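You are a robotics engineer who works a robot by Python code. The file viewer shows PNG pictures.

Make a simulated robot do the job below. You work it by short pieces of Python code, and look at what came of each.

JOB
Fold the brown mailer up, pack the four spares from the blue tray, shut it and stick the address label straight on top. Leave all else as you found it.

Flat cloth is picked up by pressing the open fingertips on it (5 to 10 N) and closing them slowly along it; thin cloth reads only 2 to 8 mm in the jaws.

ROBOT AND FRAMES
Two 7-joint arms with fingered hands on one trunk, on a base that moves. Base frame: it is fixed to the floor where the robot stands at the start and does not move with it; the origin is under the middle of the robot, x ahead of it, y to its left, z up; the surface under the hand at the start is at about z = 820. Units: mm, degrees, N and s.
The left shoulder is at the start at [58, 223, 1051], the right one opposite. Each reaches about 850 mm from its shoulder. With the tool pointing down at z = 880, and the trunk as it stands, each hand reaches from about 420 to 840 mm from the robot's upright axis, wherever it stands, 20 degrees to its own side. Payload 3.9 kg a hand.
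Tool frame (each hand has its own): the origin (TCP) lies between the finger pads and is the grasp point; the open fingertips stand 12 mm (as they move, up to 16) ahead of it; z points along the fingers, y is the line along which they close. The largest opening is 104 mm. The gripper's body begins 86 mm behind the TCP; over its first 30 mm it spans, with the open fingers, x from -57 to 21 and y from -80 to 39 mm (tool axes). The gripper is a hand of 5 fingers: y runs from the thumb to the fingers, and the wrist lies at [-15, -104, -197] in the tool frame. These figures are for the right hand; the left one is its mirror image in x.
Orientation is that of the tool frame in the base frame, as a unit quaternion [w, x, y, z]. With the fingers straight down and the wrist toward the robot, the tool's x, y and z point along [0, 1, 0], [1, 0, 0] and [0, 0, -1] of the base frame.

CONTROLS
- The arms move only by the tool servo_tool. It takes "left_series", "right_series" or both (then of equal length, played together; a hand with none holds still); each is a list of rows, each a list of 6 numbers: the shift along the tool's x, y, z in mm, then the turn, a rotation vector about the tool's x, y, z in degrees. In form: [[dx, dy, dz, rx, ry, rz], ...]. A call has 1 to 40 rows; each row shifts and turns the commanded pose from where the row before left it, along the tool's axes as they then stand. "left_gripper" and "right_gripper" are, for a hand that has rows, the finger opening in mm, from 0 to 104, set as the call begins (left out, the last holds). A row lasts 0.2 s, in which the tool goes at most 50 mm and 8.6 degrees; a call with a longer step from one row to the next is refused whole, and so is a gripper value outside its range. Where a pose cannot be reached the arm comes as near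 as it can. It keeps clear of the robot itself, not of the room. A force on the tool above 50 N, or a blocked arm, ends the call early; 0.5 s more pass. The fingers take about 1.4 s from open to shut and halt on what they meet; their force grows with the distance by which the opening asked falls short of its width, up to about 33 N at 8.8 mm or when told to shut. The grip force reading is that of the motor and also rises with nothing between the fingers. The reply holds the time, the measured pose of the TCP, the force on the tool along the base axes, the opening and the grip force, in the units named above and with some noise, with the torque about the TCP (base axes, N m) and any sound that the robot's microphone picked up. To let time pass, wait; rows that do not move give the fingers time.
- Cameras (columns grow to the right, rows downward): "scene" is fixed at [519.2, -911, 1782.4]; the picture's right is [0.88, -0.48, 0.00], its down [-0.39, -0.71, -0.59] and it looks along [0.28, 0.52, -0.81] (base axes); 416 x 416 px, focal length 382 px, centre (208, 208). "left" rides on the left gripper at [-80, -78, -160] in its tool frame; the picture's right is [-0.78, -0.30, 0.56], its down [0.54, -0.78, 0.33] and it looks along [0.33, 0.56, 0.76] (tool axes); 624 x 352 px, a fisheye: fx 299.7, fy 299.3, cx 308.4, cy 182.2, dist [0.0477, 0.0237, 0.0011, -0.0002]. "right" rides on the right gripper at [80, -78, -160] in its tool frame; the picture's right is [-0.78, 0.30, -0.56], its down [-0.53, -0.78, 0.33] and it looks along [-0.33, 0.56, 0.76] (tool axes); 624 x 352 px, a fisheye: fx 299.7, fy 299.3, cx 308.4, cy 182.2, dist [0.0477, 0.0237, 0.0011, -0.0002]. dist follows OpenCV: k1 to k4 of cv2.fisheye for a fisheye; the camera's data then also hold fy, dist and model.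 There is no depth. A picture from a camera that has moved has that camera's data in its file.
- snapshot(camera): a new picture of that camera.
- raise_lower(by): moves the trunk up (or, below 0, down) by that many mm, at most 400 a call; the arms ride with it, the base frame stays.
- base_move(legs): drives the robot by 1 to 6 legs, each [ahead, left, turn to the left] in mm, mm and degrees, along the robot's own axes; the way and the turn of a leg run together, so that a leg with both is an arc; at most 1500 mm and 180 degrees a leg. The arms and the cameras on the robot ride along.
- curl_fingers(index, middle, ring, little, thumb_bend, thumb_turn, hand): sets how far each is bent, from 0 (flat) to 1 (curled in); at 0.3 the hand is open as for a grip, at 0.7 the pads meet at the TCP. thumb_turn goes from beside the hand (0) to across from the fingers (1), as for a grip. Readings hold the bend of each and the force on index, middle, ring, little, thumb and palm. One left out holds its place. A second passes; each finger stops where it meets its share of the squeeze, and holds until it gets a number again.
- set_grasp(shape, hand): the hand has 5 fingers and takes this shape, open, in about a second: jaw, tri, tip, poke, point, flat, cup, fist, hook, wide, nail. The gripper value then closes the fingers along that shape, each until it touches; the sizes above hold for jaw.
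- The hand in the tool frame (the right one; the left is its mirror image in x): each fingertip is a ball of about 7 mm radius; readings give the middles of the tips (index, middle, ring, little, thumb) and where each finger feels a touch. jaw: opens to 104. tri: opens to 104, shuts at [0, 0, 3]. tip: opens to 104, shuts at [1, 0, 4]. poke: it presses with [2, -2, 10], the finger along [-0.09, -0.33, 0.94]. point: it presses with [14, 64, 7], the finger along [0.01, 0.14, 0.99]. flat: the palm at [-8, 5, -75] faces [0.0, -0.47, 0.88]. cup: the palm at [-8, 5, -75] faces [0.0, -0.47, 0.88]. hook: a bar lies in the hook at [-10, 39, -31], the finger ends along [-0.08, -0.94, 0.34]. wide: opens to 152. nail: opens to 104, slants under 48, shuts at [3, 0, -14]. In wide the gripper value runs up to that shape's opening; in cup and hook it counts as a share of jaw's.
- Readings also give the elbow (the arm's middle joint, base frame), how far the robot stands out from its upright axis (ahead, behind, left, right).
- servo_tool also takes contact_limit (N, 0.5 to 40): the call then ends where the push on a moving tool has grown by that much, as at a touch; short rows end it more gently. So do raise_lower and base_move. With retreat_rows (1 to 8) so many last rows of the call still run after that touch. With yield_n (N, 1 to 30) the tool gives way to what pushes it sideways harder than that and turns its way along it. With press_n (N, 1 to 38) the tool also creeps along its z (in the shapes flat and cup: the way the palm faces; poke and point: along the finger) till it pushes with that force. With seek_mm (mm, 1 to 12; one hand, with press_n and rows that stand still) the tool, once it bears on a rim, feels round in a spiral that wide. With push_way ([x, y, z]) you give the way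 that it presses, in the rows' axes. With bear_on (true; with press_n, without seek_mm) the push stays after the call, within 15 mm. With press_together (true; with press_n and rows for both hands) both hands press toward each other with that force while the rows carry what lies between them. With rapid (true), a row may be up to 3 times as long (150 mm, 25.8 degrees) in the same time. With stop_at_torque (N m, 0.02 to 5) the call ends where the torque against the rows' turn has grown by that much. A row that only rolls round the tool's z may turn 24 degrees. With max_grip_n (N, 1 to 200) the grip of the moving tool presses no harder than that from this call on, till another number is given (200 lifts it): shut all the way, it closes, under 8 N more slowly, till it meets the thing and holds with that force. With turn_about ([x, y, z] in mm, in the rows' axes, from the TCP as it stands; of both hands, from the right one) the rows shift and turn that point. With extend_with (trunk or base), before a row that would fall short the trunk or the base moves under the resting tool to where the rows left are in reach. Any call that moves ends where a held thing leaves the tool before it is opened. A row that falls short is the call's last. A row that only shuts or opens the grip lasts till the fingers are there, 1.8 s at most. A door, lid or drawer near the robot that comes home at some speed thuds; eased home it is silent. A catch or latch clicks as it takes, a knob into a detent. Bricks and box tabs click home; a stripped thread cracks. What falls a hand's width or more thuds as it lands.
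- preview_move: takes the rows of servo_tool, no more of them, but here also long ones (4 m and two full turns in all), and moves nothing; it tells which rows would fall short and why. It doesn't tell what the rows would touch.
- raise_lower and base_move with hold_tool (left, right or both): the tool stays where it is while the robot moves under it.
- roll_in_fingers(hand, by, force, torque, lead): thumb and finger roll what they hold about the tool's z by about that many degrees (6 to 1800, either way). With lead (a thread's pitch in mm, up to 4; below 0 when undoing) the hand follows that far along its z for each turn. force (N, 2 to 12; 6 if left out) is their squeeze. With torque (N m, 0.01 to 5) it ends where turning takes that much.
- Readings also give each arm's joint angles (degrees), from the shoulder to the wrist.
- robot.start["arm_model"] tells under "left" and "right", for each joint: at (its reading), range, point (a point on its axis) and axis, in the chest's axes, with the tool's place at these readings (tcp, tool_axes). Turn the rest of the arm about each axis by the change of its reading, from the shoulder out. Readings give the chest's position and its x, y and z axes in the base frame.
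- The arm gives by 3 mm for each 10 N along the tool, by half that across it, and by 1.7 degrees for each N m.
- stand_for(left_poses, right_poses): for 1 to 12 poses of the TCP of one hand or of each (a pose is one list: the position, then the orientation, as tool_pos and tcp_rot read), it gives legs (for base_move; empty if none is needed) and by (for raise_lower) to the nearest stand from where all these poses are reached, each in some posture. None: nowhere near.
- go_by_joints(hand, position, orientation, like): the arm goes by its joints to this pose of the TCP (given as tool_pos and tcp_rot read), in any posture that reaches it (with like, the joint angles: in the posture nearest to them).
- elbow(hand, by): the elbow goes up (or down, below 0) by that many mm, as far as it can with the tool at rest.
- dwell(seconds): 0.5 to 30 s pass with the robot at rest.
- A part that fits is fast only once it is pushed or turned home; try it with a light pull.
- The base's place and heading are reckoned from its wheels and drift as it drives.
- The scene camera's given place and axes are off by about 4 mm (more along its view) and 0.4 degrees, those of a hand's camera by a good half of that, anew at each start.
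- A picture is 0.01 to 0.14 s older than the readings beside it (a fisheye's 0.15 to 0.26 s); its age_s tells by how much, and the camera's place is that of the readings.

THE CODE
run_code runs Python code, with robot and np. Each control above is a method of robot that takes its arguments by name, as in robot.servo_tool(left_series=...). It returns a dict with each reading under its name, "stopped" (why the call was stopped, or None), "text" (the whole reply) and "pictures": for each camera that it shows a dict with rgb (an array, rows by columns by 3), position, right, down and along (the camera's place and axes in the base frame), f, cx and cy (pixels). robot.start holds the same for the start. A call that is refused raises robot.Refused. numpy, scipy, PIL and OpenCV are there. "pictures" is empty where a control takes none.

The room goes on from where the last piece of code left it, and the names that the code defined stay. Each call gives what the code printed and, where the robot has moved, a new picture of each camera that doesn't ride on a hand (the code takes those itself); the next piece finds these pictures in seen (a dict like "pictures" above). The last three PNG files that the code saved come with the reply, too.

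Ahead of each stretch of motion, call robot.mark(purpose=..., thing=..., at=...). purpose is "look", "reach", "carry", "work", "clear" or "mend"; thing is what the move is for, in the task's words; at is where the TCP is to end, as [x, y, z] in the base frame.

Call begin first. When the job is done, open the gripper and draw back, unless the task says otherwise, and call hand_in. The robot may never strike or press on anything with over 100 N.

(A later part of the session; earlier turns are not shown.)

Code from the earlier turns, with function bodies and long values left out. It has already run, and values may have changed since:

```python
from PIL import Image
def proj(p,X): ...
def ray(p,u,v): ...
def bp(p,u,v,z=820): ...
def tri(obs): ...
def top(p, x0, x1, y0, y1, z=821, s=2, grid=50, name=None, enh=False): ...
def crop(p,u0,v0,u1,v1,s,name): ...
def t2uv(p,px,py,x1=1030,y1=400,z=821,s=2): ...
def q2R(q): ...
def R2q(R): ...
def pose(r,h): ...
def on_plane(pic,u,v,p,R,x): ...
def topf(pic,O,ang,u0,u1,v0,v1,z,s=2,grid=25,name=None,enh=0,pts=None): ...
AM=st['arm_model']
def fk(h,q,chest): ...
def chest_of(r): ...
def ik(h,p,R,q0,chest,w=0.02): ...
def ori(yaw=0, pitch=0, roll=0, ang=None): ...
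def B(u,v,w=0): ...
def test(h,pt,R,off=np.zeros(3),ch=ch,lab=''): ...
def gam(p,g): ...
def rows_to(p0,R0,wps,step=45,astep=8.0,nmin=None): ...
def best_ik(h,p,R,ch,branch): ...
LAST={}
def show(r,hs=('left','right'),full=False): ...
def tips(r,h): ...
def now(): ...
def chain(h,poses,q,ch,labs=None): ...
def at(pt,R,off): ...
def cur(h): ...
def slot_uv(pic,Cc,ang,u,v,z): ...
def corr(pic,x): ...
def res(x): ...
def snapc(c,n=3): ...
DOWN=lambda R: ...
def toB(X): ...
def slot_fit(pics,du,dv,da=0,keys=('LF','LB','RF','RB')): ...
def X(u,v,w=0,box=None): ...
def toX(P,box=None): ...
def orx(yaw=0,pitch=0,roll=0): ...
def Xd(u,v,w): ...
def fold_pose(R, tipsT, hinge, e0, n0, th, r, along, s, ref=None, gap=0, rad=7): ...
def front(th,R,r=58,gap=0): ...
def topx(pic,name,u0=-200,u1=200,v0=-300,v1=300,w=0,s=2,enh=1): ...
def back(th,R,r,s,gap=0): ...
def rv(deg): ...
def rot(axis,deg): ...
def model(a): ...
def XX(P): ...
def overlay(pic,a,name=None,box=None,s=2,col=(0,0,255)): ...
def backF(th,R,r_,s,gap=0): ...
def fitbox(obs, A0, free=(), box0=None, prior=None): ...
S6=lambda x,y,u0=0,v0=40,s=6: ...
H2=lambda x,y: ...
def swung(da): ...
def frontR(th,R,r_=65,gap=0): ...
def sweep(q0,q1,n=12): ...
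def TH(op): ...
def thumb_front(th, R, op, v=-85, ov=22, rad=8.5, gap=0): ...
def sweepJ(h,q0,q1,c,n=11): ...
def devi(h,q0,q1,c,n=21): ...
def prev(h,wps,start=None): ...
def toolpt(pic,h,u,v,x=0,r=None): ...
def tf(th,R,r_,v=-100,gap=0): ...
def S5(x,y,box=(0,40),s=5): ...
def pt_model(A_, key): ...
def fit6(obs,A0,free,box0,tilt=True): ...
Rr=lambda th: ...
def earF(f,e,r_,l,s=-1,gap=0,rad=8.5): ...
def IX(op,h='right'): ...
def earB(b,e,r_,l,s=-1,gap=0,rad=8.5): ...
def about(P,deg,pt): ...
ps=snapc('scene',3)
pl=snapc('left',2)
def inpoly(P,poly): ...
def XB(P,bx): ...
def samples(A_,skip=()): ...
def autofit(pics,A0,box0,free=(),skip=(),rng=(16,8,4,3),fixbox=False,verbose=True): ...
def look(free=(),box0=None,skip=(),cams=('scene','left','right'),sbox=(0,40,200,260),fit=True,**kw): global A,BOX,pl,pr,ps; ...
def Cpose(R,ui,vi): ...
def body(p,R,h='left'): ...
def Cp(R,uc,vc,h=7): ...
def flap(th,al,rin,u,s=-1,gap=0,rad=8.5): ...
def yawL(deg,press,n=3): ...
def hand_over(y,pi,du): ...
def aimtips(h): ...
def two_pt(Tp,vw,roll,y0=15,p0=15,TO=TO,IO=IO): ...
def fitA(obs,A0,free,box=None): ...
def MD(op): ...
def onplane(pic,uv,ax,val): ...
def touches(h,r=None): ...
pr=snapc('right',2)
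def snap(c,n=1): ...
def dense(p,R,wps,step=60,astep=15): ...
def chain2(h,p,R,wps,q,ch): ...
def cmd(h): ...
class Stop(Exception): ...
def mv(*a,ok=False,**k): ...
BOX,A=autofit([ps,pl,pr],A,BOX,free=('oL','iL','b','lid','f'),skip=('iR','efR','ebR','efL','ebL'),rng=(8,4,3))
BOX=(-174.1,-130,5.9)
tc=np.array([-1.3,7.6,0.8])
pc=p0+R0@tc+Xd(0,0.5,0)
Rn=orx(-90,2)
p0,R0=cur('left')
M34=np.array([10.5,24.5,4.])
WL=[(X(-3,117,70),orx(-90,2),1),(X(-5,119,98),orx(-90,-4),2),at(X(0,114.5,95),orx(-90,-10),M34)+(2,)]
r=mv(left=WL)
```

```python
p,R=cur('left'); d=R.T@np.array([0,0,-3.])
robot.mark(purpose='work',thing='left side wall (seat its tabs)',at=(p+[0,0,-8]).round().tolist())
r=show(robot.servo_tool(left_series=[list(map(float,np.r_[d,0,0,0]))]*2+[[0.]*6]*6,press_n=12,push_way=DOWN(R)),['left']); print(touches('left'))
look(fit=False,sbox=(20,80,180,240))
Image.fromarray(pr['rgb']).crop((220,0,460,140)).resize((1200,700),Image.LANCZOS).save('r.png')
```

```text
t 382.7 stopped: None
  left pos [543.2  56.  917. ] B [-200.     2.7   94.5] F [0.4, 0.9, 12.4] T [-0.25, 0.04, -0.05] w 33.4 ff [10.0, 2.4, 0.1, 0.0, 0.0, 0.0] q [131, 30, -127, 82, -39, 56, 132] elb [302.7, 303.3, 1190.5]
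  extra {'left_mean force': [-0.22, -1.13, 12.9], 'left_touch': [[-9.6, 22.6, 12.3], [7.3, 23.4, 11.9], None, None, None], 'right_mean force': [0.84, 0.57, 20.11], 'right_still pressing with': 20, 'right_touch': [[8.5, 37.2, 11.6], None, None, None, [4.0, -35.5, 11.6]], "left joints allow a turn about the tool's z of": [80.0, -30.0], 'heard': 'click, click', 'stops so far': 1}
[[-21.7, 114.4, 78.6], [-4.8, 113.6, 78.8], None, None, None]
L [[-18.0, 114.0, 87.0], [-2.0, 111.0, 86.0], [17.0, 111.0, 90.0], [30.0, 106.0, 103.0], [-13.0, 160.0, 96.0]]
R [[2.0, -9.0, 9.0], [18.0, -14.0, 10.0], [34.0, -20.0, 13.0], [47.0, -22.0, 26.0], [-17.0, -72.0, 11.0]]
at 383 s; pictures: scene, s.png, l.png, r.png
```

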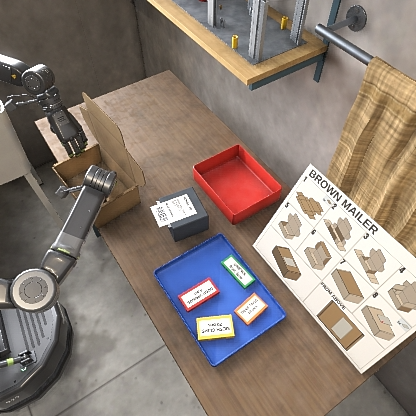

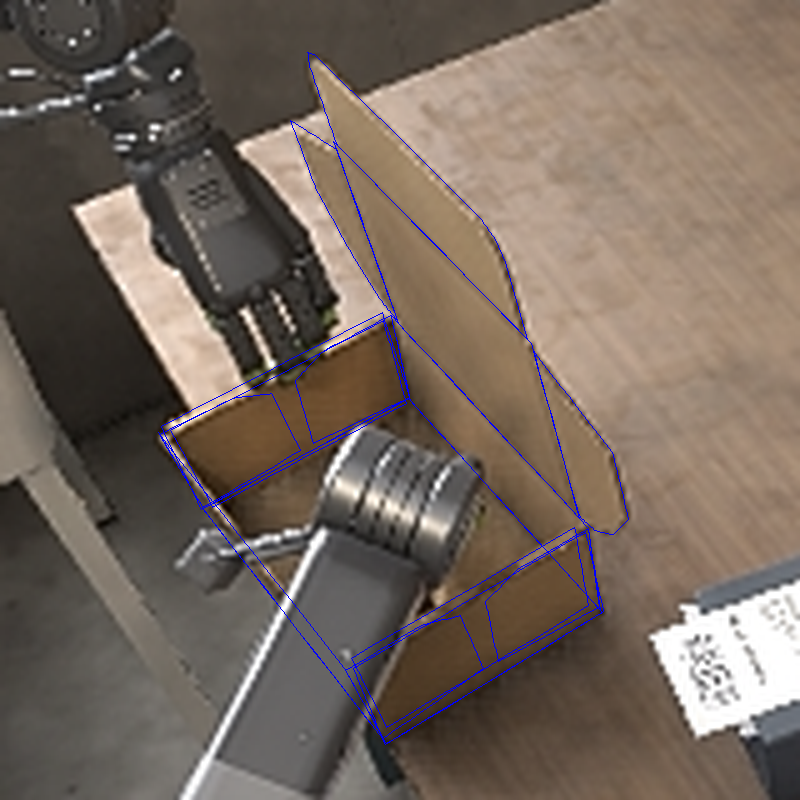

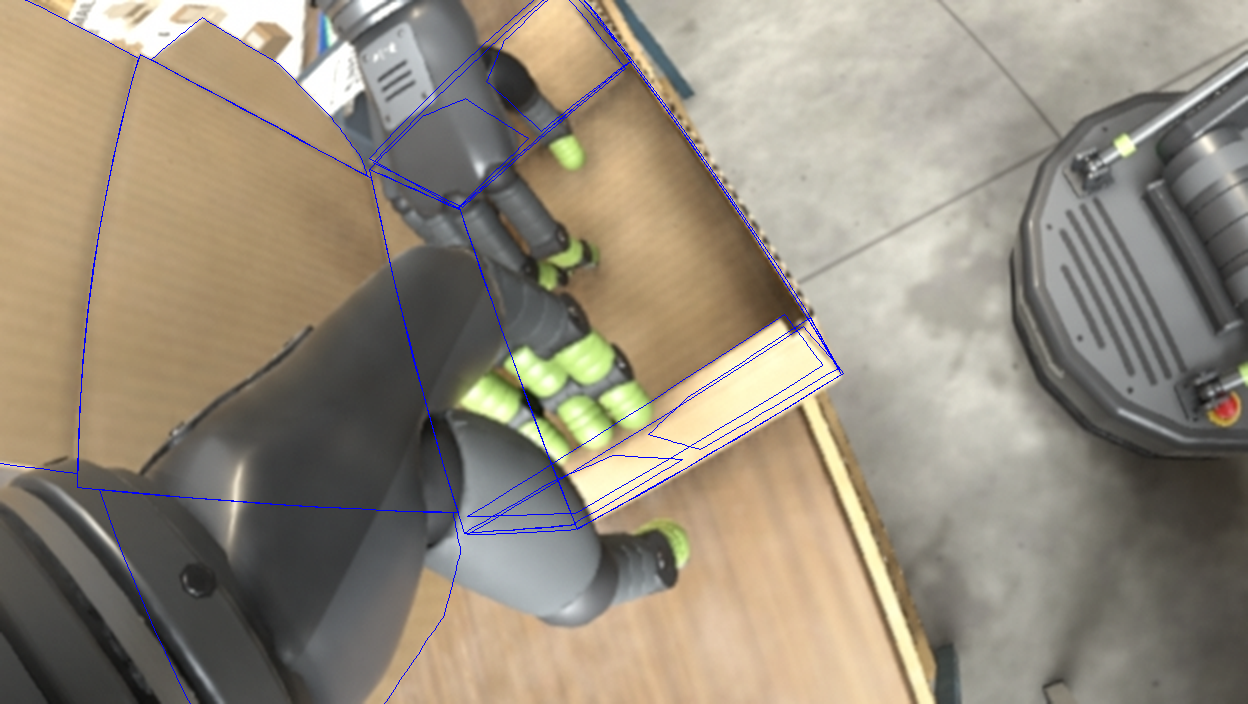

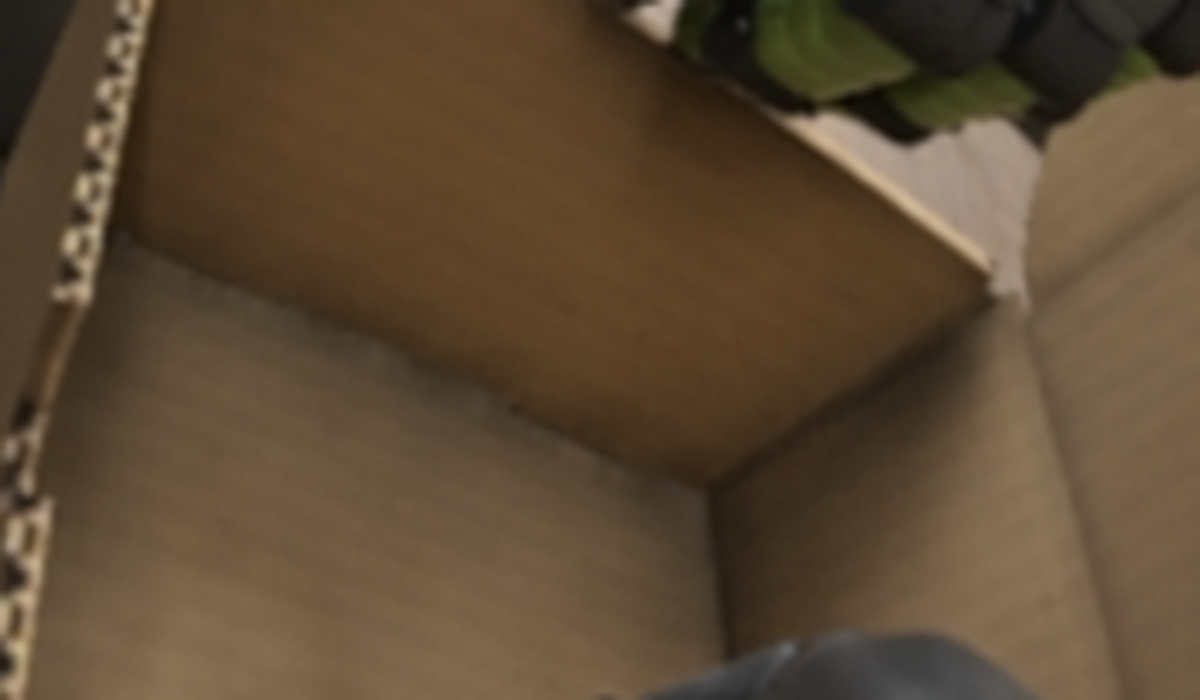

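```python
A.update(t=0)
BOX,A=autofit([ps,pl,pr],A,BOX,free=('b','lid','f','t','wL','wR'),skip=('efR','ebR','efL','ebL'),rng=(8,4,3))
overlay(ps,A,'s.png',(20,80,180,240),5)
M=model(A); cr=M['lid'][1].copy(); cr[1]=0; print('crease',cr,'top',M['t'][3])
tl=A['b']+A['lid']+A['t']-90
def tuckpose(t,r_,pitch,v=55,c=None):
    c=cr if c is None else c
    return (XX(c+np.array([-r_*np.sin(np.radians(t)),v,r_*np.cos(np.radians(t))])),orx(0,pitch))
sL=cmd('left'); pL,RL=cur('left')
WA=[(pL+[0,0,12],RL,2),(X(-5,140,190),orx(-62,0),1),(X(25,110,290),orx(-28,8),1),(X(60,72,330),orx(-6,10),1),tuckpose(tl,98,10)+(1,)]
WB=[tuckpose(tl,23,10)+(4,)]
WC=[tuckpose(t,22,t+20)+(2,) for t in (2,12,24,36,48,60,72)]
prev('left',WA+WB+WC,start=sL)
chain2('left',pL,RL,WA+WB+WC,np.array(LAST['r']['left_joint angles']),chest_of(LAST['r']))
```

```text
box [-172.6 -136.3    4.9] {'b': 83.7, 'lid': 8.7, 'f': 85.5, 't': 0.7, 'wL': 7.1, 'wR': -1.0} n [126, 55, 29] med res 0.67
crease [ 79.40365665   0.         226.40305508] top [ 75.53635573 -85.         300.30193182]
cmd offset left [ 1.   3.2 -5.3  0.3  0.1 -0.6]
left hand would fall short: row 4, 5, 6, 7, 8, 9, 10, 11, 12, 13, 14, 15, 16, 17, 18, 19, 20, 21, 22, 23, 24 (row 4: joint 3, 7 at its end (1 is at the shoulder); short by 53.0 mm and 18.0 degrees; another posture of the arm reaches the last pose; with extend_with the robot looks for a place from which the rows are in reach)
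left fingertips at the last pose, as now bent (base frame): [[635.0, -22.0, 1077.0], [632.0, -5.0, 1080.0], [625.0, 11.0, 1079.0], [610.0, 22.0, 1082.0], [635.0, -15.0, 1030.0]]
0 [543.  56. 929.] [ 131   30 -127   81  -39   57  132] 0.0 0.0 elb [ 303.  302. 1198.] wr [ 544.  127. 1141.]
1 [ 554.   57. 1012.] [ 146   33 -134   89  -38   45  159] 0.0 0.0 elb [ 253.  318. 1250.] wr [ 501.  149. 1210.]
2 [ 577.   41. 1079.] [ 158   21 -147   85  -27   37  172] 3.6 4.7 elb [ 222.  260. 1310.] wr [ 490.  124. 1268.]
2 [ 588.   33. 1112.] [ 158   19 -147   78  -22   41  172] 10.0 13.4 elb [ 225.  248. 1313.] wr [ 501.  124. 1298.]
3 [ 609.   17. 1132.] [ 155   14 -147   68  -18   45  172] 16.5 22.4 elb [ 241.  224. 1309.] wr [ 523.  113. 1318.]
3 [6.290e+02 1.000e+00 1.152e+03] [ 151    9 -147   55  -17   51  172] 24.8 31.5 elb [ 263.  194. 1298.] wr [ 547.   98. 1340.]
4 [ 646.  -13. 1147.] [ 130  -11 -147    2  -28   84  172] 36.7 31.8 elb [ 331.   81. 1203.] wr [ 583.   28. 1364.]
5 [ 648.  -13. 1109.] [ 127  -11 -147    2  -28   83  172] 41.7 32.9 elb [ 340.   81. 1186.] wr [ 601.   29. 1331.]
5 [ 650.  -12. 1072.] [ 123  -11 -147    2  -27   82  172] 46.3 33.9 elb [ 348.   81. 1168.] wr [ 617.   30. 1296.]
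6 [ 651.  -12. 1071.] [ 123  -11 -147    2  -28   77  172] 61.5 37.8 elb [ 347.   79. 1167.] wr [ 616.   25. 1296.]
7 [ 647.  -13. 1070.] [ 123  -12 -147    2  -29   74  172] 76.1 42.2 elb [ 346.   76. 1167.] wr [ 615.   19. 1296.]
8 [ 643.  -14. 1069.] [ 123  -13 -147    2  -30   70  172] 94.3 48.1 elb [ 346.   72. 1167.] wr [ 613.   11. 1295.]
9 [ 639.  -14. 1067.] [ 123  -13 -147    2  -32   65  172] 113.3 54.3 elb [ 345.   68. 1164.] wr [ 613.    3. 1291.]
10 [ 635.  -15. 1064.] [ 122  -14 -147    2  -33   60  172] 133.5 60.4 elb [ 345.   63. 1160.] wr [ 614.   -5. 1283.]
11 [ 633.  -15. 1060.] [ 121  -15 -147    2  -35   54  172] 155.8 65.9 elb [ 347.   60. 1154.] wr [ 617.  -12. 1270.]
12 [ 631.  -16. 1056.] [ 119  -15 -147    2  -37   44  172] 184.0 69.4 elb [ 350.   57. 1141.] wr [ 624.  -17. 1246.]
at 383 s; pictures: scene, s.png
```

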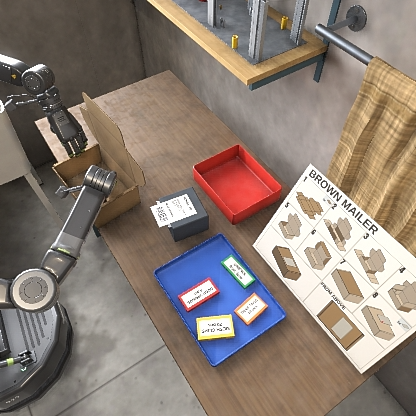

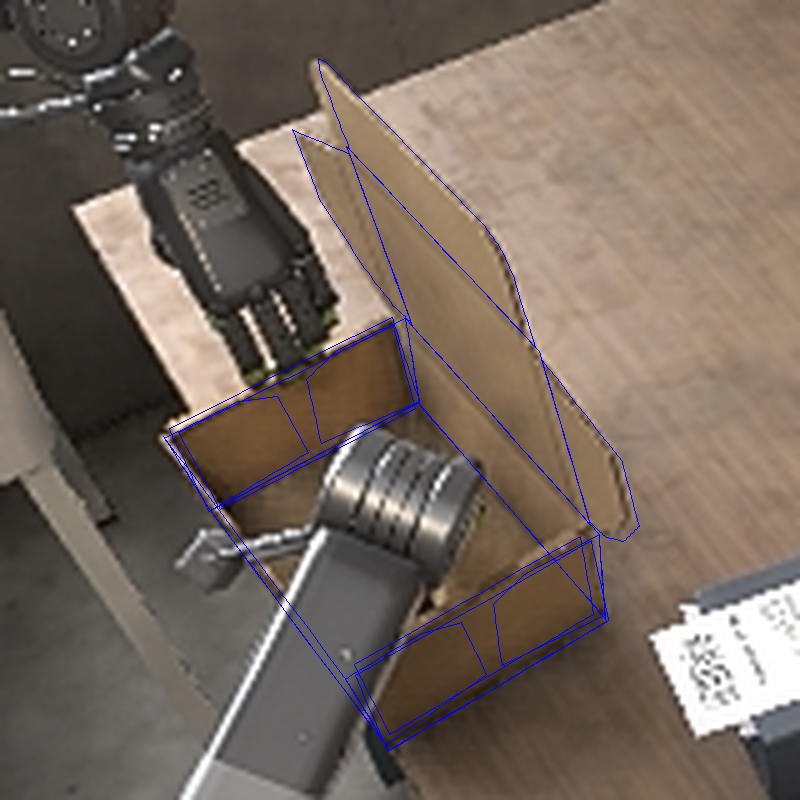

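```python
BOX=(-174.1,-130.5,5.9); A.update(b=86.3,lid=5,t=0,wL=0,wR=0,f=85.5)
M=model(A); cr=M['lid'][1].copy(); cr[1]=0; cr[2]-=1.25; tl=A['b']+A['lid']-90
def wing(e,s_,l,sd=1,gap=0,rad=8.5,A_=None):
    A_=A_ or A; b=np.radians(A_['b']); f=np.radians(A_['b']+A_['lid']); e=np.radians(e)
    h=np.array([77+77*np.cos(b),sd*107,-1.25+77*np.sin(b)]); el=np.array([np.cos(f),0,np.sin(f)]); nl=np.array([-np.sin(f),0,np.cos(f)]); o=np.array([0,sd,0.])
    d=o*np.cos(e)+nl*np.sin(e); m=-o*np.sin(e)+nl*np.cos(e)
    return h+s_*el+l*d-(rad+gap)*m
WC=[tuckpose(t,22,t+20) for t in (2,12,24,36,48,60,72)]
TK=[tuckpose(tl,98,10),tuckpose(tl,23,10)]+WC
WG=[at(XX(wing(e,85,57,1)),orx(hd,pt),IX(38,'left')) for e,hd,pt in ((0,-12,20),(45,-22,22),(90,-35,30),(130,-28,45),(165,-12,55))]
def follow(h,wps,q,ch):
    rg=np.array(AM[h]['range']); worst=0; marg=999; qs=[q]
    for pp,RR,last in dense(wps[0][0],wps[0][1],wps[1:]):
        q,e,er=ik(h,pp,RR,q,ch); worst=max(worst,e,er); marg=min(marg,(q-rg[:,0]).min(),(rg[:,1]-q).min()); qs.append(q)
    return worst,marg,np.array(qs)
def search(h,wps,ch,n=40,seed=0):
    rg=np.array(AM[h]['range']); rs=np.random.RandomState(seed); out=[]
    for i in range(n):
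        q0=rg[:,0]+(rg[:,1]-rg[:,0])*(0.15+0.7*rs.rand(7)); q,e,er=ik(h,*wps[0][:2],q0,ch,w=0.002)
        if e>1 or er>1: continue
        w,m,qs=follow(h,wps,q,ch)
        if w<1: out.append((m,qs))
    out.sort(key=lambda x:-x[0])
    for m,qs in out[:8]: print(round(m),qs[0].round().astype(int),qs[-1].round().astype(int),'elb',fk(h,qs[0],ch)[2][3].round(),fk(h,qs[-1],ch)[2][3].round())
    return out
ch=chest_of(LAST['r']); print('tuck'); o1=search('left',TK,ch); print('wing'); o2=search('left',WG,ch)
print(LAST['r']['left_joint angles'])
```

```text
tuck
16 [116   9 -64  63  49 -99  53] [  94   21 -104   99  -45  -99  101] elb [ 358.  188. 1156.] [ 360.  252. 1021.]
16 [116   9 -64  63  49 -99  53] [  94   21 -104   99  -45  -99  101] elb [ 358.  188. 1156.] [ 360.  252. 1021.]
15 [117   9 -65  63  51 -98  53] [  96   20 -105   99  -44 -100  102] elb [ 357.  190. 1160.] [ 361.  250. 1028.]
13 [119  10 -69  63  54 -96  55] [  99   20 -109   99  -41 -102  105] elb [ 353.  194. 1169.] [ 364.  246. 1043.]
12 [ 112    6  -54   63   39 -103   48] [ 87  22 -94  99 -52 -93  96] elb [ 366.  174. 1134.] [352. 258. 982.]
12 [120  10 -71  63  56 -96  55] [ 100   19 -111   99  -40 -103  105] elb [ 351.  195. 1173.] [ 364.  244. 1049.]
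12 [ 111    6  -52   63   38 -104   48] [ 85  22 -92  99 -53 -92  95] elb [ 367.  171. 1131.] [350. 258. 977.]
12 [ 111    6  -52   63   38 -104   48] [ 85  22 -92  99 -53 -92  95] elb [ 367.  171. 1131.] [350. 258. 977.]
wing
21 [110  47 -89 108  48 -69  68] [ 85  32 -86 115 -14 -81  88] elb [ 282.  380. 1095.] [328. 312. 985.]
21 [ 95  45 -71 108  43 -76  60] [ 72  30 -71 115 -18 -78  76] elb [ 292.  374. 1042.] [313. 301. 925.]
21 [ 92  45 -67 108  42 -78  58] [ 69  29 -68 115 -19 -77  73] elb [ 294.  371. 1030.] [309. 296. 912.]
21 [ 87  43 -60 108  40 -81  55] [ 65  27 -62 115 -21 -75  69] elb [ 297.  364. 1010.] [300. 286. 889.]
21 [ 87  43 -59 108  40 -81  54] [ 64  27 -61 115 -21 -75  68] elb [ 297.  363. 1007.] [299. 285. 886.]
21 [ 84  41 -55 108  38 -83  52] [ 61  25 -57 115 -22 -74  64] elb [300. 357. 993.] [293. 276. 871.]
21 [ 83  41 -54 108  38 -83  51] [ 60  25 -57 115 -23 -73  64] elb [300. 356. 991.] [292. 275. 869.]
21 [ 78  38 -47 108  35 -86  47] [ 55  21 -51 115 -24 -71  58] elb [303. 343. 969.] [281. 258. 845.]
[130.9, 29.9, -127.0, 82.3, -39.2, 55.8, 132.1]
at 383 s; pictures: none, as the robot has not moved
```

```python
WA=[(pL+[0,0,12],RL,2),(X(-12,150,135),orx(-74,16),1),(X(-10,150,175),orx(-52,34),1),(X(5,125,235),orx(-24,34),1),(X(35,90,305),orx(-6,24),1),(X(58,66,332),orx(0,14),1),tuckpose(tl,98,10)+(1,)]
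WB=[tuckpose(tl,23,10)+(4,)]
WC=[tuckpose(t,22,t+20)+(2,) for t in (2,12,24,36,48,60,72)]
prev('left',WA+WB+WC,start=sL)
rows=rows_to(*sL,WA); print(len(rows)); print(robot.preview_move(left_series=rows)['text'])
chain2('left',pL,RL,WA+WB+WC,np.array(LAST['r']['left_joint angles']),chest_of(LAST['r']))
```

```text
every row is in reach
left fingertips at the last pose, as now bent (base frame): [[632.0, -15.0, 1077.0], [628.0, 1.0, 1079.0], [621.0, 17.0, 1079.0], [605.0, 28.0, 1081.0], [631.0, -9.0, 1030.0]]
20
every row is in reach
left fingertips at the last pose, as now bent (base frame): [[669.0, -8.0, 1145.0], [668.0, 9.0, 1146.0], [664.0, 26.0, 1150.0], [662.0, 39.0, 1163.0], [622.0, -11.0, 1138.0]]
0 [543.  56. 929.] [ 131   30 -127   81  -39   57  132] 0.0 0.0 elb [ 303.  302. 1198.] wr [ 544.  127. 1141.]
1 [540.  71. 958.] [ 132   50 -124   98  -36   34  136] 0.0 0.0 elb [ 243.  393. 1166.] wr [ 484.  215. 1118.]
2 [542.  71. 998.] [ 152   51 -147  117  -18   -6  132] 0.0 0.0 elb [ 194.  400. 1213.] wr [ 404.  212. 1103.]
3 [ 562.   49. 1058.] [ 163   30 -146  121   34  -36  116] 0.0 0.0 elb [ 193.  306. 1305.] wr [ 373.  108. 1163.]
4 [ 598.   21. 1128.] [ 163   13 -139   97   87  -46   86] 0.0 0.0 elb [ 202.  218. 1335.] wr [ 422.   20. 1265.]
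5 [6.250e+02 1.000e+00 1.154e+03] [ 154    8 -131   73  104  -61   67] 0.0 0.0 elb [ 246.  185. 1313.] wr [ 476.  -12. 1321.]
6 [ 645.   -6. 1146.] [ 149    5 -129   63  107  -64   60] 0.0 0.0 elb [ 270.  169. 1294.] wr [ 508.  -17. 1322.]
7 [ 647.   -6. 1071.] [ 147    7 -133   74  101  -56   71] 0.0 0.0 elb [ 280.  177. 1285.] wr [ 509.  -17. 1247.]
8 [ 647.   -6. 1070.] [ 151    6 -137   86   84  -51   91] 0.0 0.0 elb [ 263.  174. 1300.] wr [ 476.  -23. 1214.]
9 [ 643.   -6. 1070.] [ 152    5 -139   94   67  -53  109] 0.0 0.0 elb [ 257.  170. 1306.] wr [ 451.  -28. 1182.]
10 [ 639.   -7. 1068.] [ 151    3 -140  101   49  -63  126] 0.0 0.0 elb [ 262.  161. 1302.] wr [ 428.  -33. 1137.]
11 [ 635.   -8. 1066.] [ 149    0 -143  106   37  -75  138] 0.0 0.0 elb [ 274.  142. 1291.] wr [ 414.  -35. 1090.]
12 [ 631.   -9. 1063.] [ 144   -4 -147  107   28  -89  146] 0.0 0.0 elb [ 291.  119. 1271.] wr [ 411.  -36. 1040.]
13 [ 629.   -9. 1059.] [ 135   -3 -147  104   16 -104  145] 0.0 0.0 elb [ 323.  124. 1231.] wr [417. -35. 990.]
14 [ 627.   -9. 1055.] [ 126   -2 -147   99    2 -115  141] 0.2 0.1 elb [ 349.  132. 1184.] wr [434. -31. 944.]
at 383 s; pictures: scene
```

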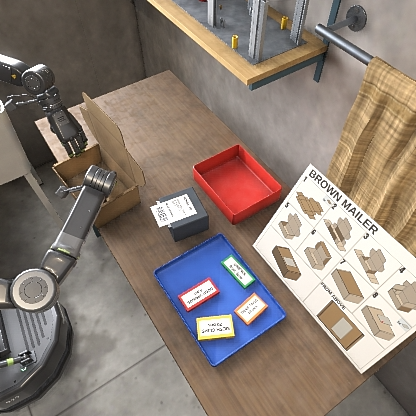

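```python
robot.mark(purpose='reach',thing='tuck flap of the lid',at=WB[-1][0].round().tolist())
r=mv(left=WA,start={'left':sL},left_gripper=36); print(touches('left'))
look(free=('b','lid'),skip=('efR','ebR','efL','ebL'),sbox=(20,50,180,240),rng=(6,4,3))
prev('left',WB+WC)
```

```text
t 388.3 stopped: None
  left pos [ 648.1   -4.9 1145.3] B [-100.9  -67.2  322.8] F [-0.4, 0.3, -0.3] T [-0.01, -0.01, 0.02] w 35.5 ff [0.1, 0.1, 0.1, 0.0, 0.0, 0.0] q [142, 9, -114, 62, 94, -73, 61] elb [296.4, 187.8, 1269.4]
  extra {'right_still pressing with': 20, 'right_touch': [[8.6, 36.0, 12.2], None, None, None, [3.7, -35.7, 10.4]], "left joints allow a turn about the tool's z of": [80.0, -50.0], 'stops so far': 1}
   err left [ 2.8  1.  -0.7] 0.4
[]
box [-173.7 -127.3    5.6] {'b': 87.1, 'lid': 4.3} n [129, 71, 41] med res 0.58
L [[103.0, 46.0, 324.0], [103.0, 64.0, 323.0], [102.0, 81.0, 327.0], [103.0, 95.0, 340.0], [53.0, 52.0, 315.0]]
R [[1.0, -12.0, 9.0], [17.0, -16.0, 10.0], [33.0, -22.0, 13.0], [47.0, -24.0, 26.0], [-18.0, -76.0, 11.0]]
every row is in reach
left fingertips at the last pose, as now bent (base frame): [[629.0, -16.0, 1080.0], [626.0, 0.0, 1080.0], [618.0, 16.0, 1080.0], [603.0, 27.0, 1083.0], [628.0, -10.0, 1029.0]]
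at 388 s; pictures: scene, s.png, l.png, r.png
```

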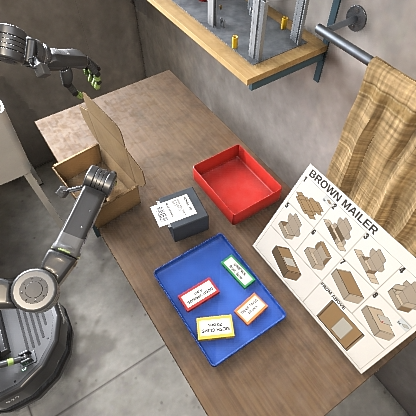

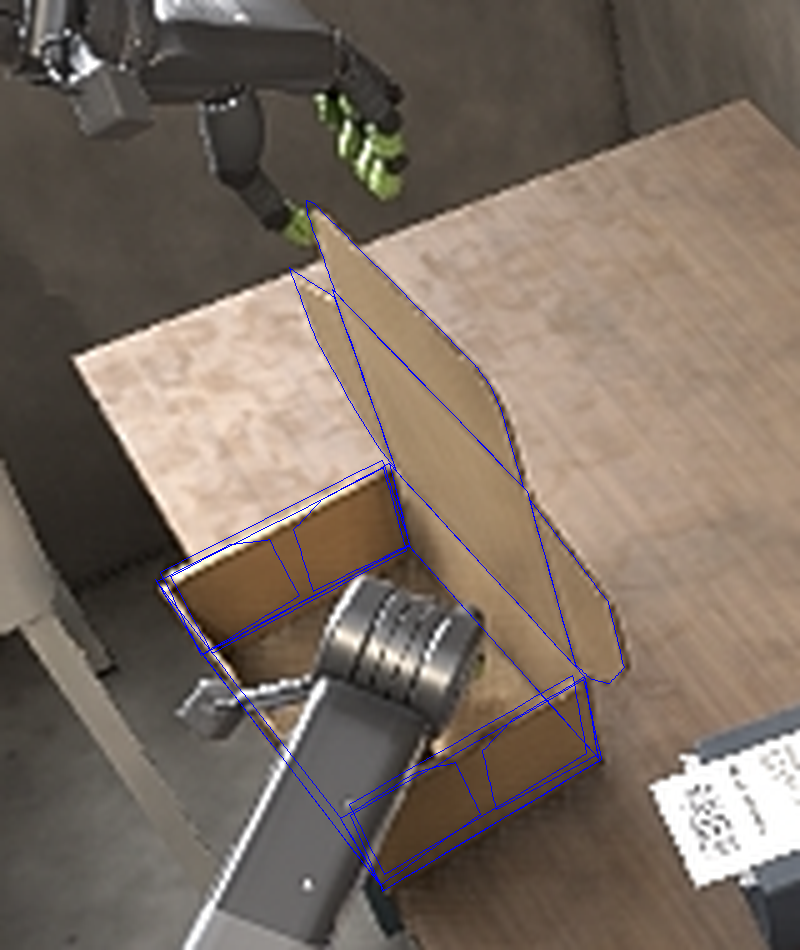

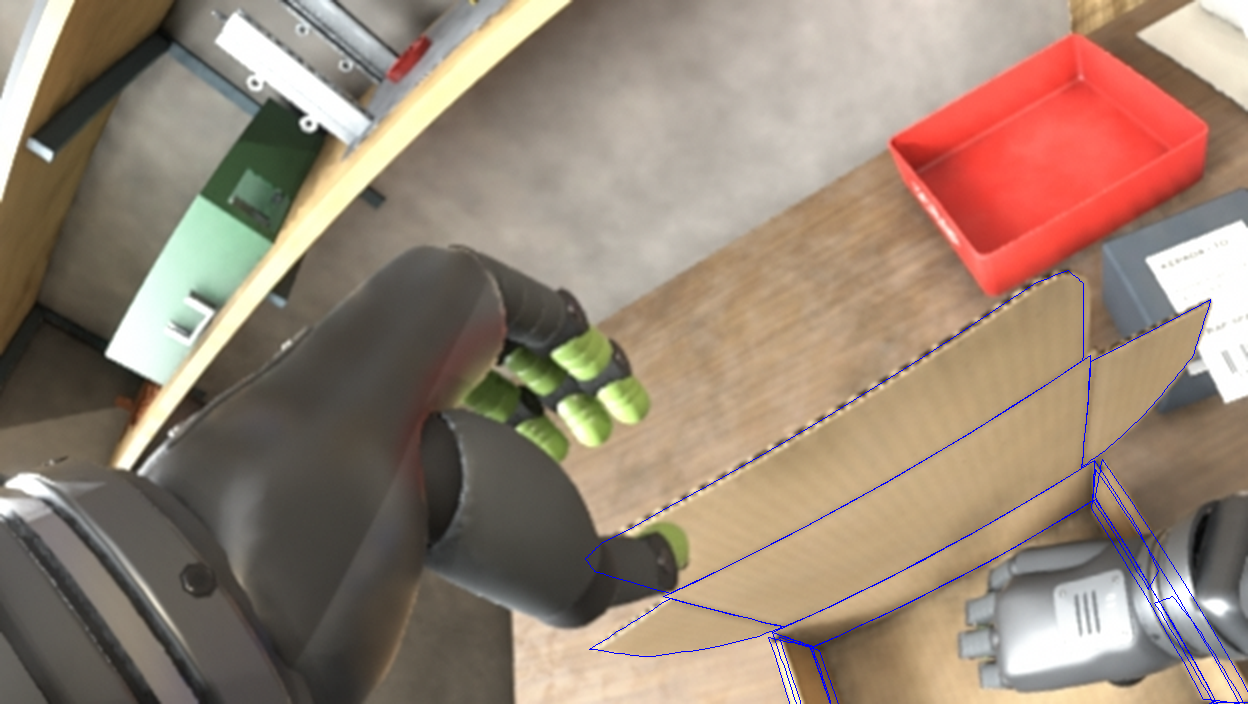

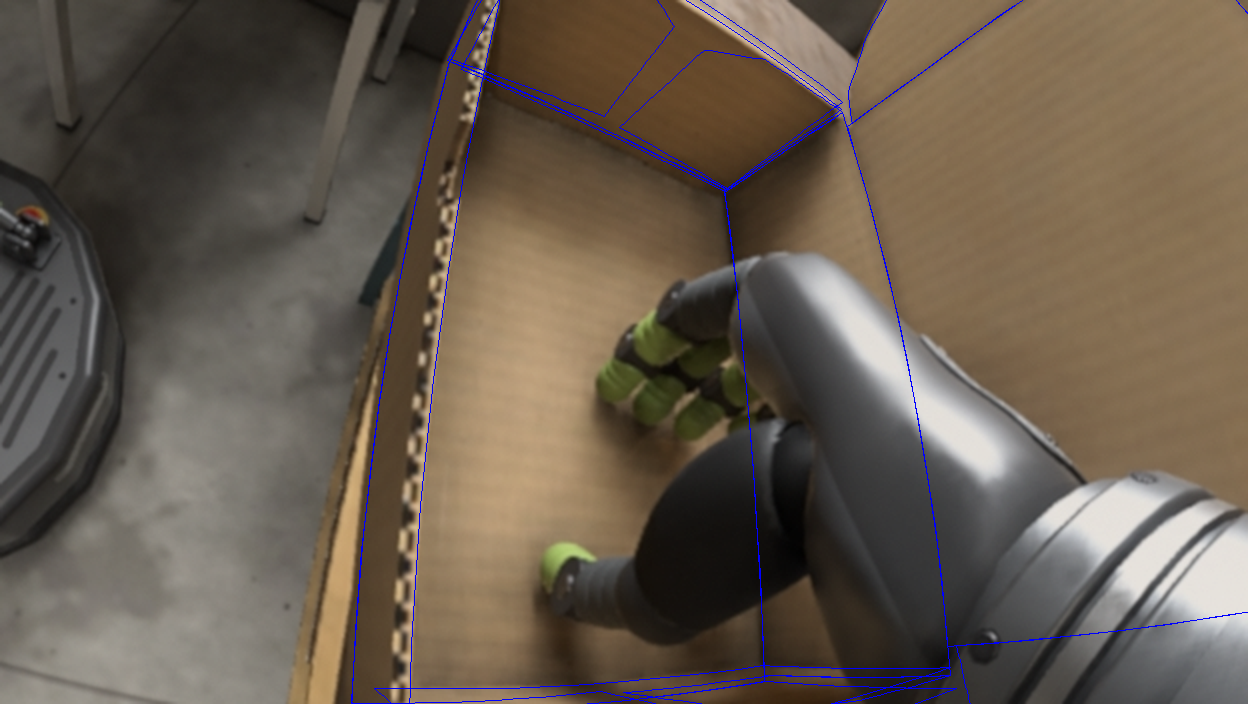

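```python
M=model(A); cr=M['lid'][1].copy(); cr[1]=0; cr[2]-=1.25; tl=A['b']+A['lid']-90; print(cr,tl)
WB=[tuckpose(tl,23,10)+(4,)]
WC=[tuckpose(t,22,t+20)+(2,) for t in (2,12,24,36,48,60,72)]
r=mv(left=WB); print(touches('left'))
r=show(robot.servo_tool(left_series=[[0.]*6],left_gripper=0,max_grip_n=12),['left']); print(touches('left'))
robot.mark(purpose='work',thing='tuck flap of the lid (crease it)',at=WC[-1][0].round().tolist())
r=mv(left=WC[:4]); print(touches('left'),r['left_fingertips'])
A['t']=34
look(free=('b','lid','t'),skip=('efR','ebR','efL','ebL'),sbox=(20,50,180,240),rng=(12,8,4,3),fixbox=True)
```

```text
[ 77.04847676   0.         225.60431747] 1.4582605482529658
t 389.6 stopped: None
  left pos [ 643.2   -5.6 1070.4] B [-105.9  -67.5  247.9] F [0.4, 0.0, -0.2] T [-0.01, 0.02, 0.0] w 35.5 ff [0.0, 0.0, 0.0, 0.0, 0.1, 0.0] q [140, 13, -118, 75, 88, -67, 72] elb [303.2, 208.7, 1253.6]
  extra {'right_still pressing with': 20, 'right_touch': [[8.8, 35.5, 12.0], None, None, None, [3.5, -35.7, 11.5]], "left joints allow a turn about the tool's z of": [100.0, -70.0], 'stops so far': 1}
   err left [-2.7 -2.7 -0.7] 0.2
[]
t 392.4 stopped: None
  left pos [ 643.5   -5.8 1070.1] B [-105.6  -67.7  247.6] F [-0.9, -0.3, 1.1] T [0.02, 0.05, -0.17] w 0.0 ff [4.4, 2.5, 2.3, 1.9, 11.3, 0.0] q [140, 13, -118, 75, 88, -67, 72] elb [303.2, 208.7, 1253.6]
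  extra {'left_mean force': [-0.06, 0.26, -0.01], 'left_touch': [[-6.1, -1.3, 3.0], [11.0, -1.1, 2.5], [27.9, -0.6, 0.8], [42.8, -0.2, -11.8], [-0.3, -4.2, 3.0]], 'right_mean force': [0.62, 0.08, 19.22], 'right_still pressing with': 20, 'right_touch': [[9.0, 35.4, 12.4], None, None, None, [3.6, -36.0, 11.4]], "left joints allow a turn about the tool's z of": [100.0, -70.0], 'stops so far': 1}
[[72.8, 46.5, 244.4], [73.0, 63.6, 245.0], [73.3, 80.5, 246.7], [71.6, 95.4, 259.2], [69.9, 52.3, 243.9]]
t 394.4 stopped: None
  left pos [ 633.    -6.2 1068.4] B [-116.1  -67.2  245.9] F [-1.8, -2.6, 0.8] T [0.09, 0.32, -0.2] w 0.0 ff [5.8, 1.6, 1.6, 4.7, 15.0, 0.0] q [138, 14, -127, 107, 26, -84, 122] elb [310.5, 215.8, 1239.5]
  extra {'left_touch': [[-9.0, 16.5, -45.3], [10.8, -0.9, 2.8], [27.0, -0.6, -1.7], [42.0, 4.1, -13.3], [0.4, -5.0, 5.0]], 'right_still pressing with': 20, 'right_touch': [[10.2, 37.3, 12.1], None, None, None, [4.2, -35.7, 10.9]], "left joints allow a turn about the tool's z of": [80.0, -80.0], 'stops so far': 1}
   err left [-0.8 -1.   2.5] 0.5
[[34.9, 45.3, 285.0], [65.1, 65.0, 243.6], [61.6, 81.2, 246.4], [54.8, 96.2, 256.9], [64.5, 54.6, 239.0]] [[-5.6, 3.7, 3.7], [11.6, 3.7, 4.3], [26.5, 4.8, -0.6], [42.0, 7.5, -11.8], [-0.6, -9.3, 2.9]]
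box [-173.7 -127.3    5.6] {'b': 81.9, 'lid': 12.3, 't': 32.0} n [112, 30, 38] med res 0.77
L [[68.0, 49.0, 247.0], [69.0, 66.0, 247.0], [66.0, 81.0, 250.0], [58.0, 96.0, 259.0], [60.0, 54.0, 237.0]]
R [[1.0, -12.0, 9.0], [17.0, -16.0, 10.0], [33.0, -23.0, 13.0], [47.0, -24.0, 26.0], [-18.0, -76.0, 11.0]]
at 394 s; pictures: scene, s.png, l.png, r.png
```

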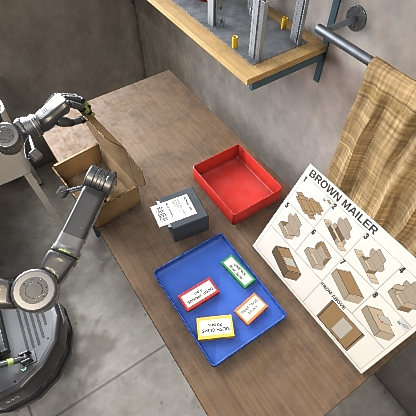

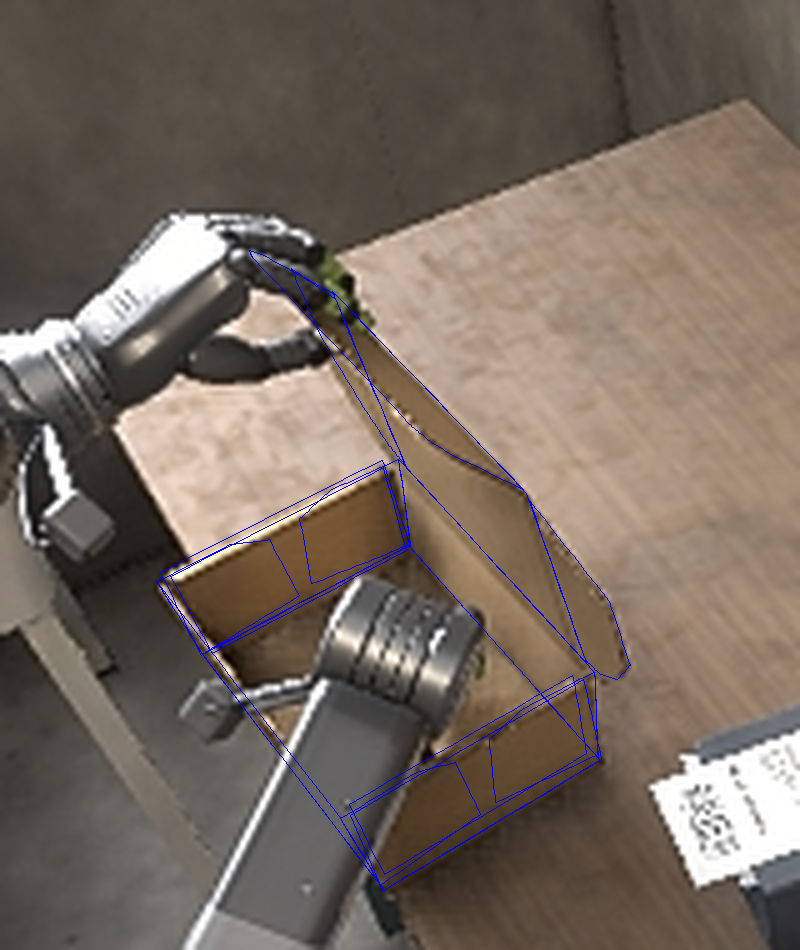

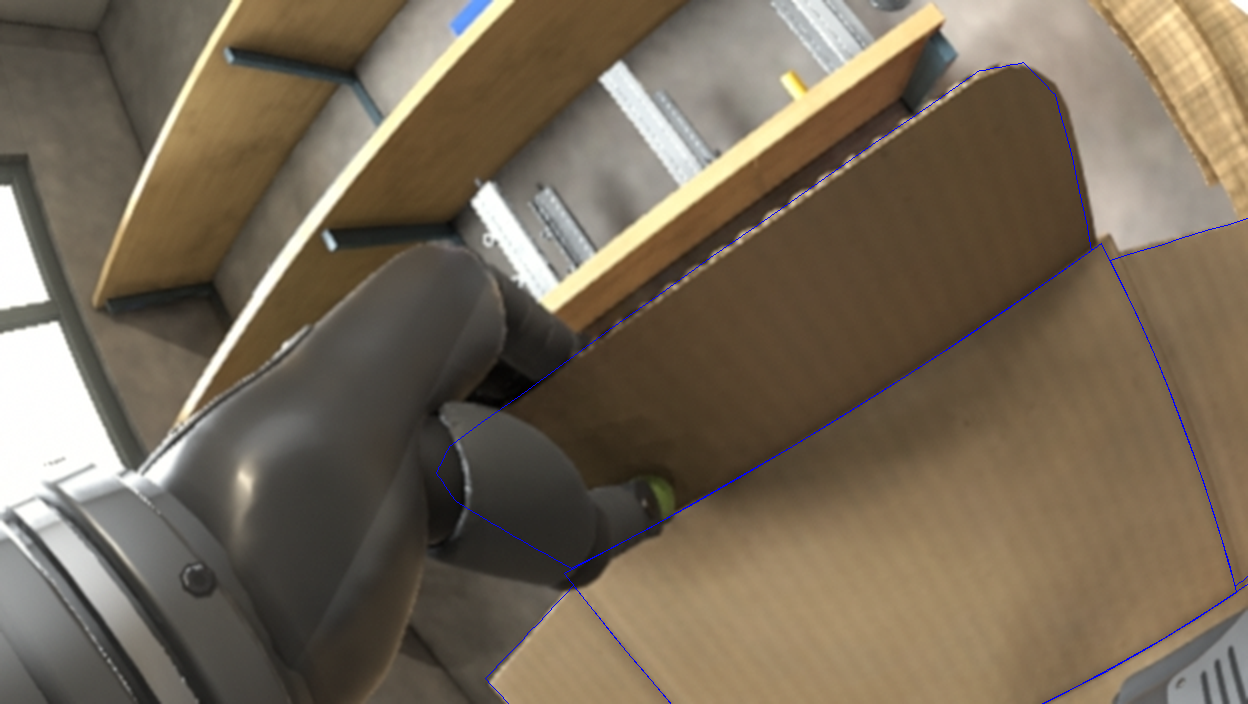

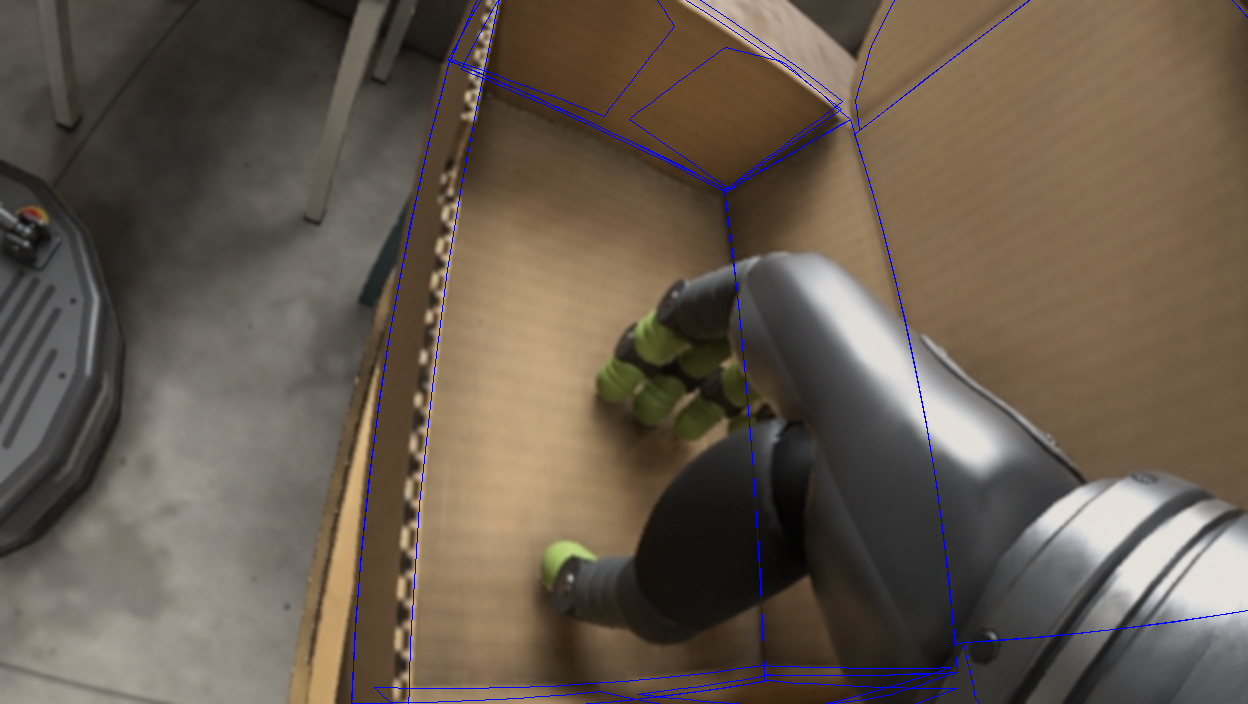

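```python
r=mv(left=WC[4:]+[WC[-1][:2]+(1,)],ok=True); print(touches('left'),r['left_fingertips'])
A.update(t=70,b=87,lid=5)
look(free=('b','lid','t'),skip=('efR','ebR','efL','ebL'),sbox=(20,50,180,240),rng=(12,8,4,3),fixbox=True)
```

```text
t 396.0 stopped: None
  left pos [ 626.2   -7.  1056.2] B [-122.9  -67.4  233.7] F [-2.0, -1.9, 2.7] T [0.26, 0.16, -0.05] w 0.0 ff [4.6, 2.0, 2.1, 6.0, 12.4, 0.0] q [116, 12, -130, 100, -21, -112, 121] elb [366.2, 203.4, 1127.5]
  extra {'left_touch': [[-6.2, -0.5, 1.2], [10.6, -0.3, 2.8], [27.7, 0.2, -0.5], [41.7, 3.6, -13.5], [-0.9, -4.8, 3.2]], 'right_still pressing with': 20, 'right_touch': [[9.2, 36.7, 12.1], None, None, None, [4.8, -36.1, 10.9]], "left joints allow a turn about the tool's z of": [210.0, -130.0], 'stops so far': 1}
   err left [ 0.3 -0.3  1.3] 0.4
[[57.6, 48.5, 233.2], [59.1, 65.3, 233.6], [55.7, 82.4, 234.0], [42.5, 96.3, 237.0], [59.7, 53.8, 229.0]] [[-5.9, 5.0, 4.6], [10.6, 5.5, 4.6], [28.4, 6.3, 1.8], [41.7, 8.1, -12.1], [-0.9, -8.6, 2.6]]
box [-173.7 -127.3    5.6] {'b': 83.8, 'lid': 8.2, 't': 73.9} n [102, 27, 39] med res 0.83
L [[61.0, 49.0, 239.0], [61.0, 65.0, 239.0], [58.0, 83.0, 240.0], [44.0, 96.0, 242.0], [59.0, 54.0, 225.0]]
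R [[1.0, -10.0, 9.0], [17.0, -16.0, 10.0], [33.0, -23.0, 13.0], [47.0, -24.0, 26.0], [-18.0, -76.0, 11.0]]
at 396 s; pictures: scene, s.png, l.png, r.png
```

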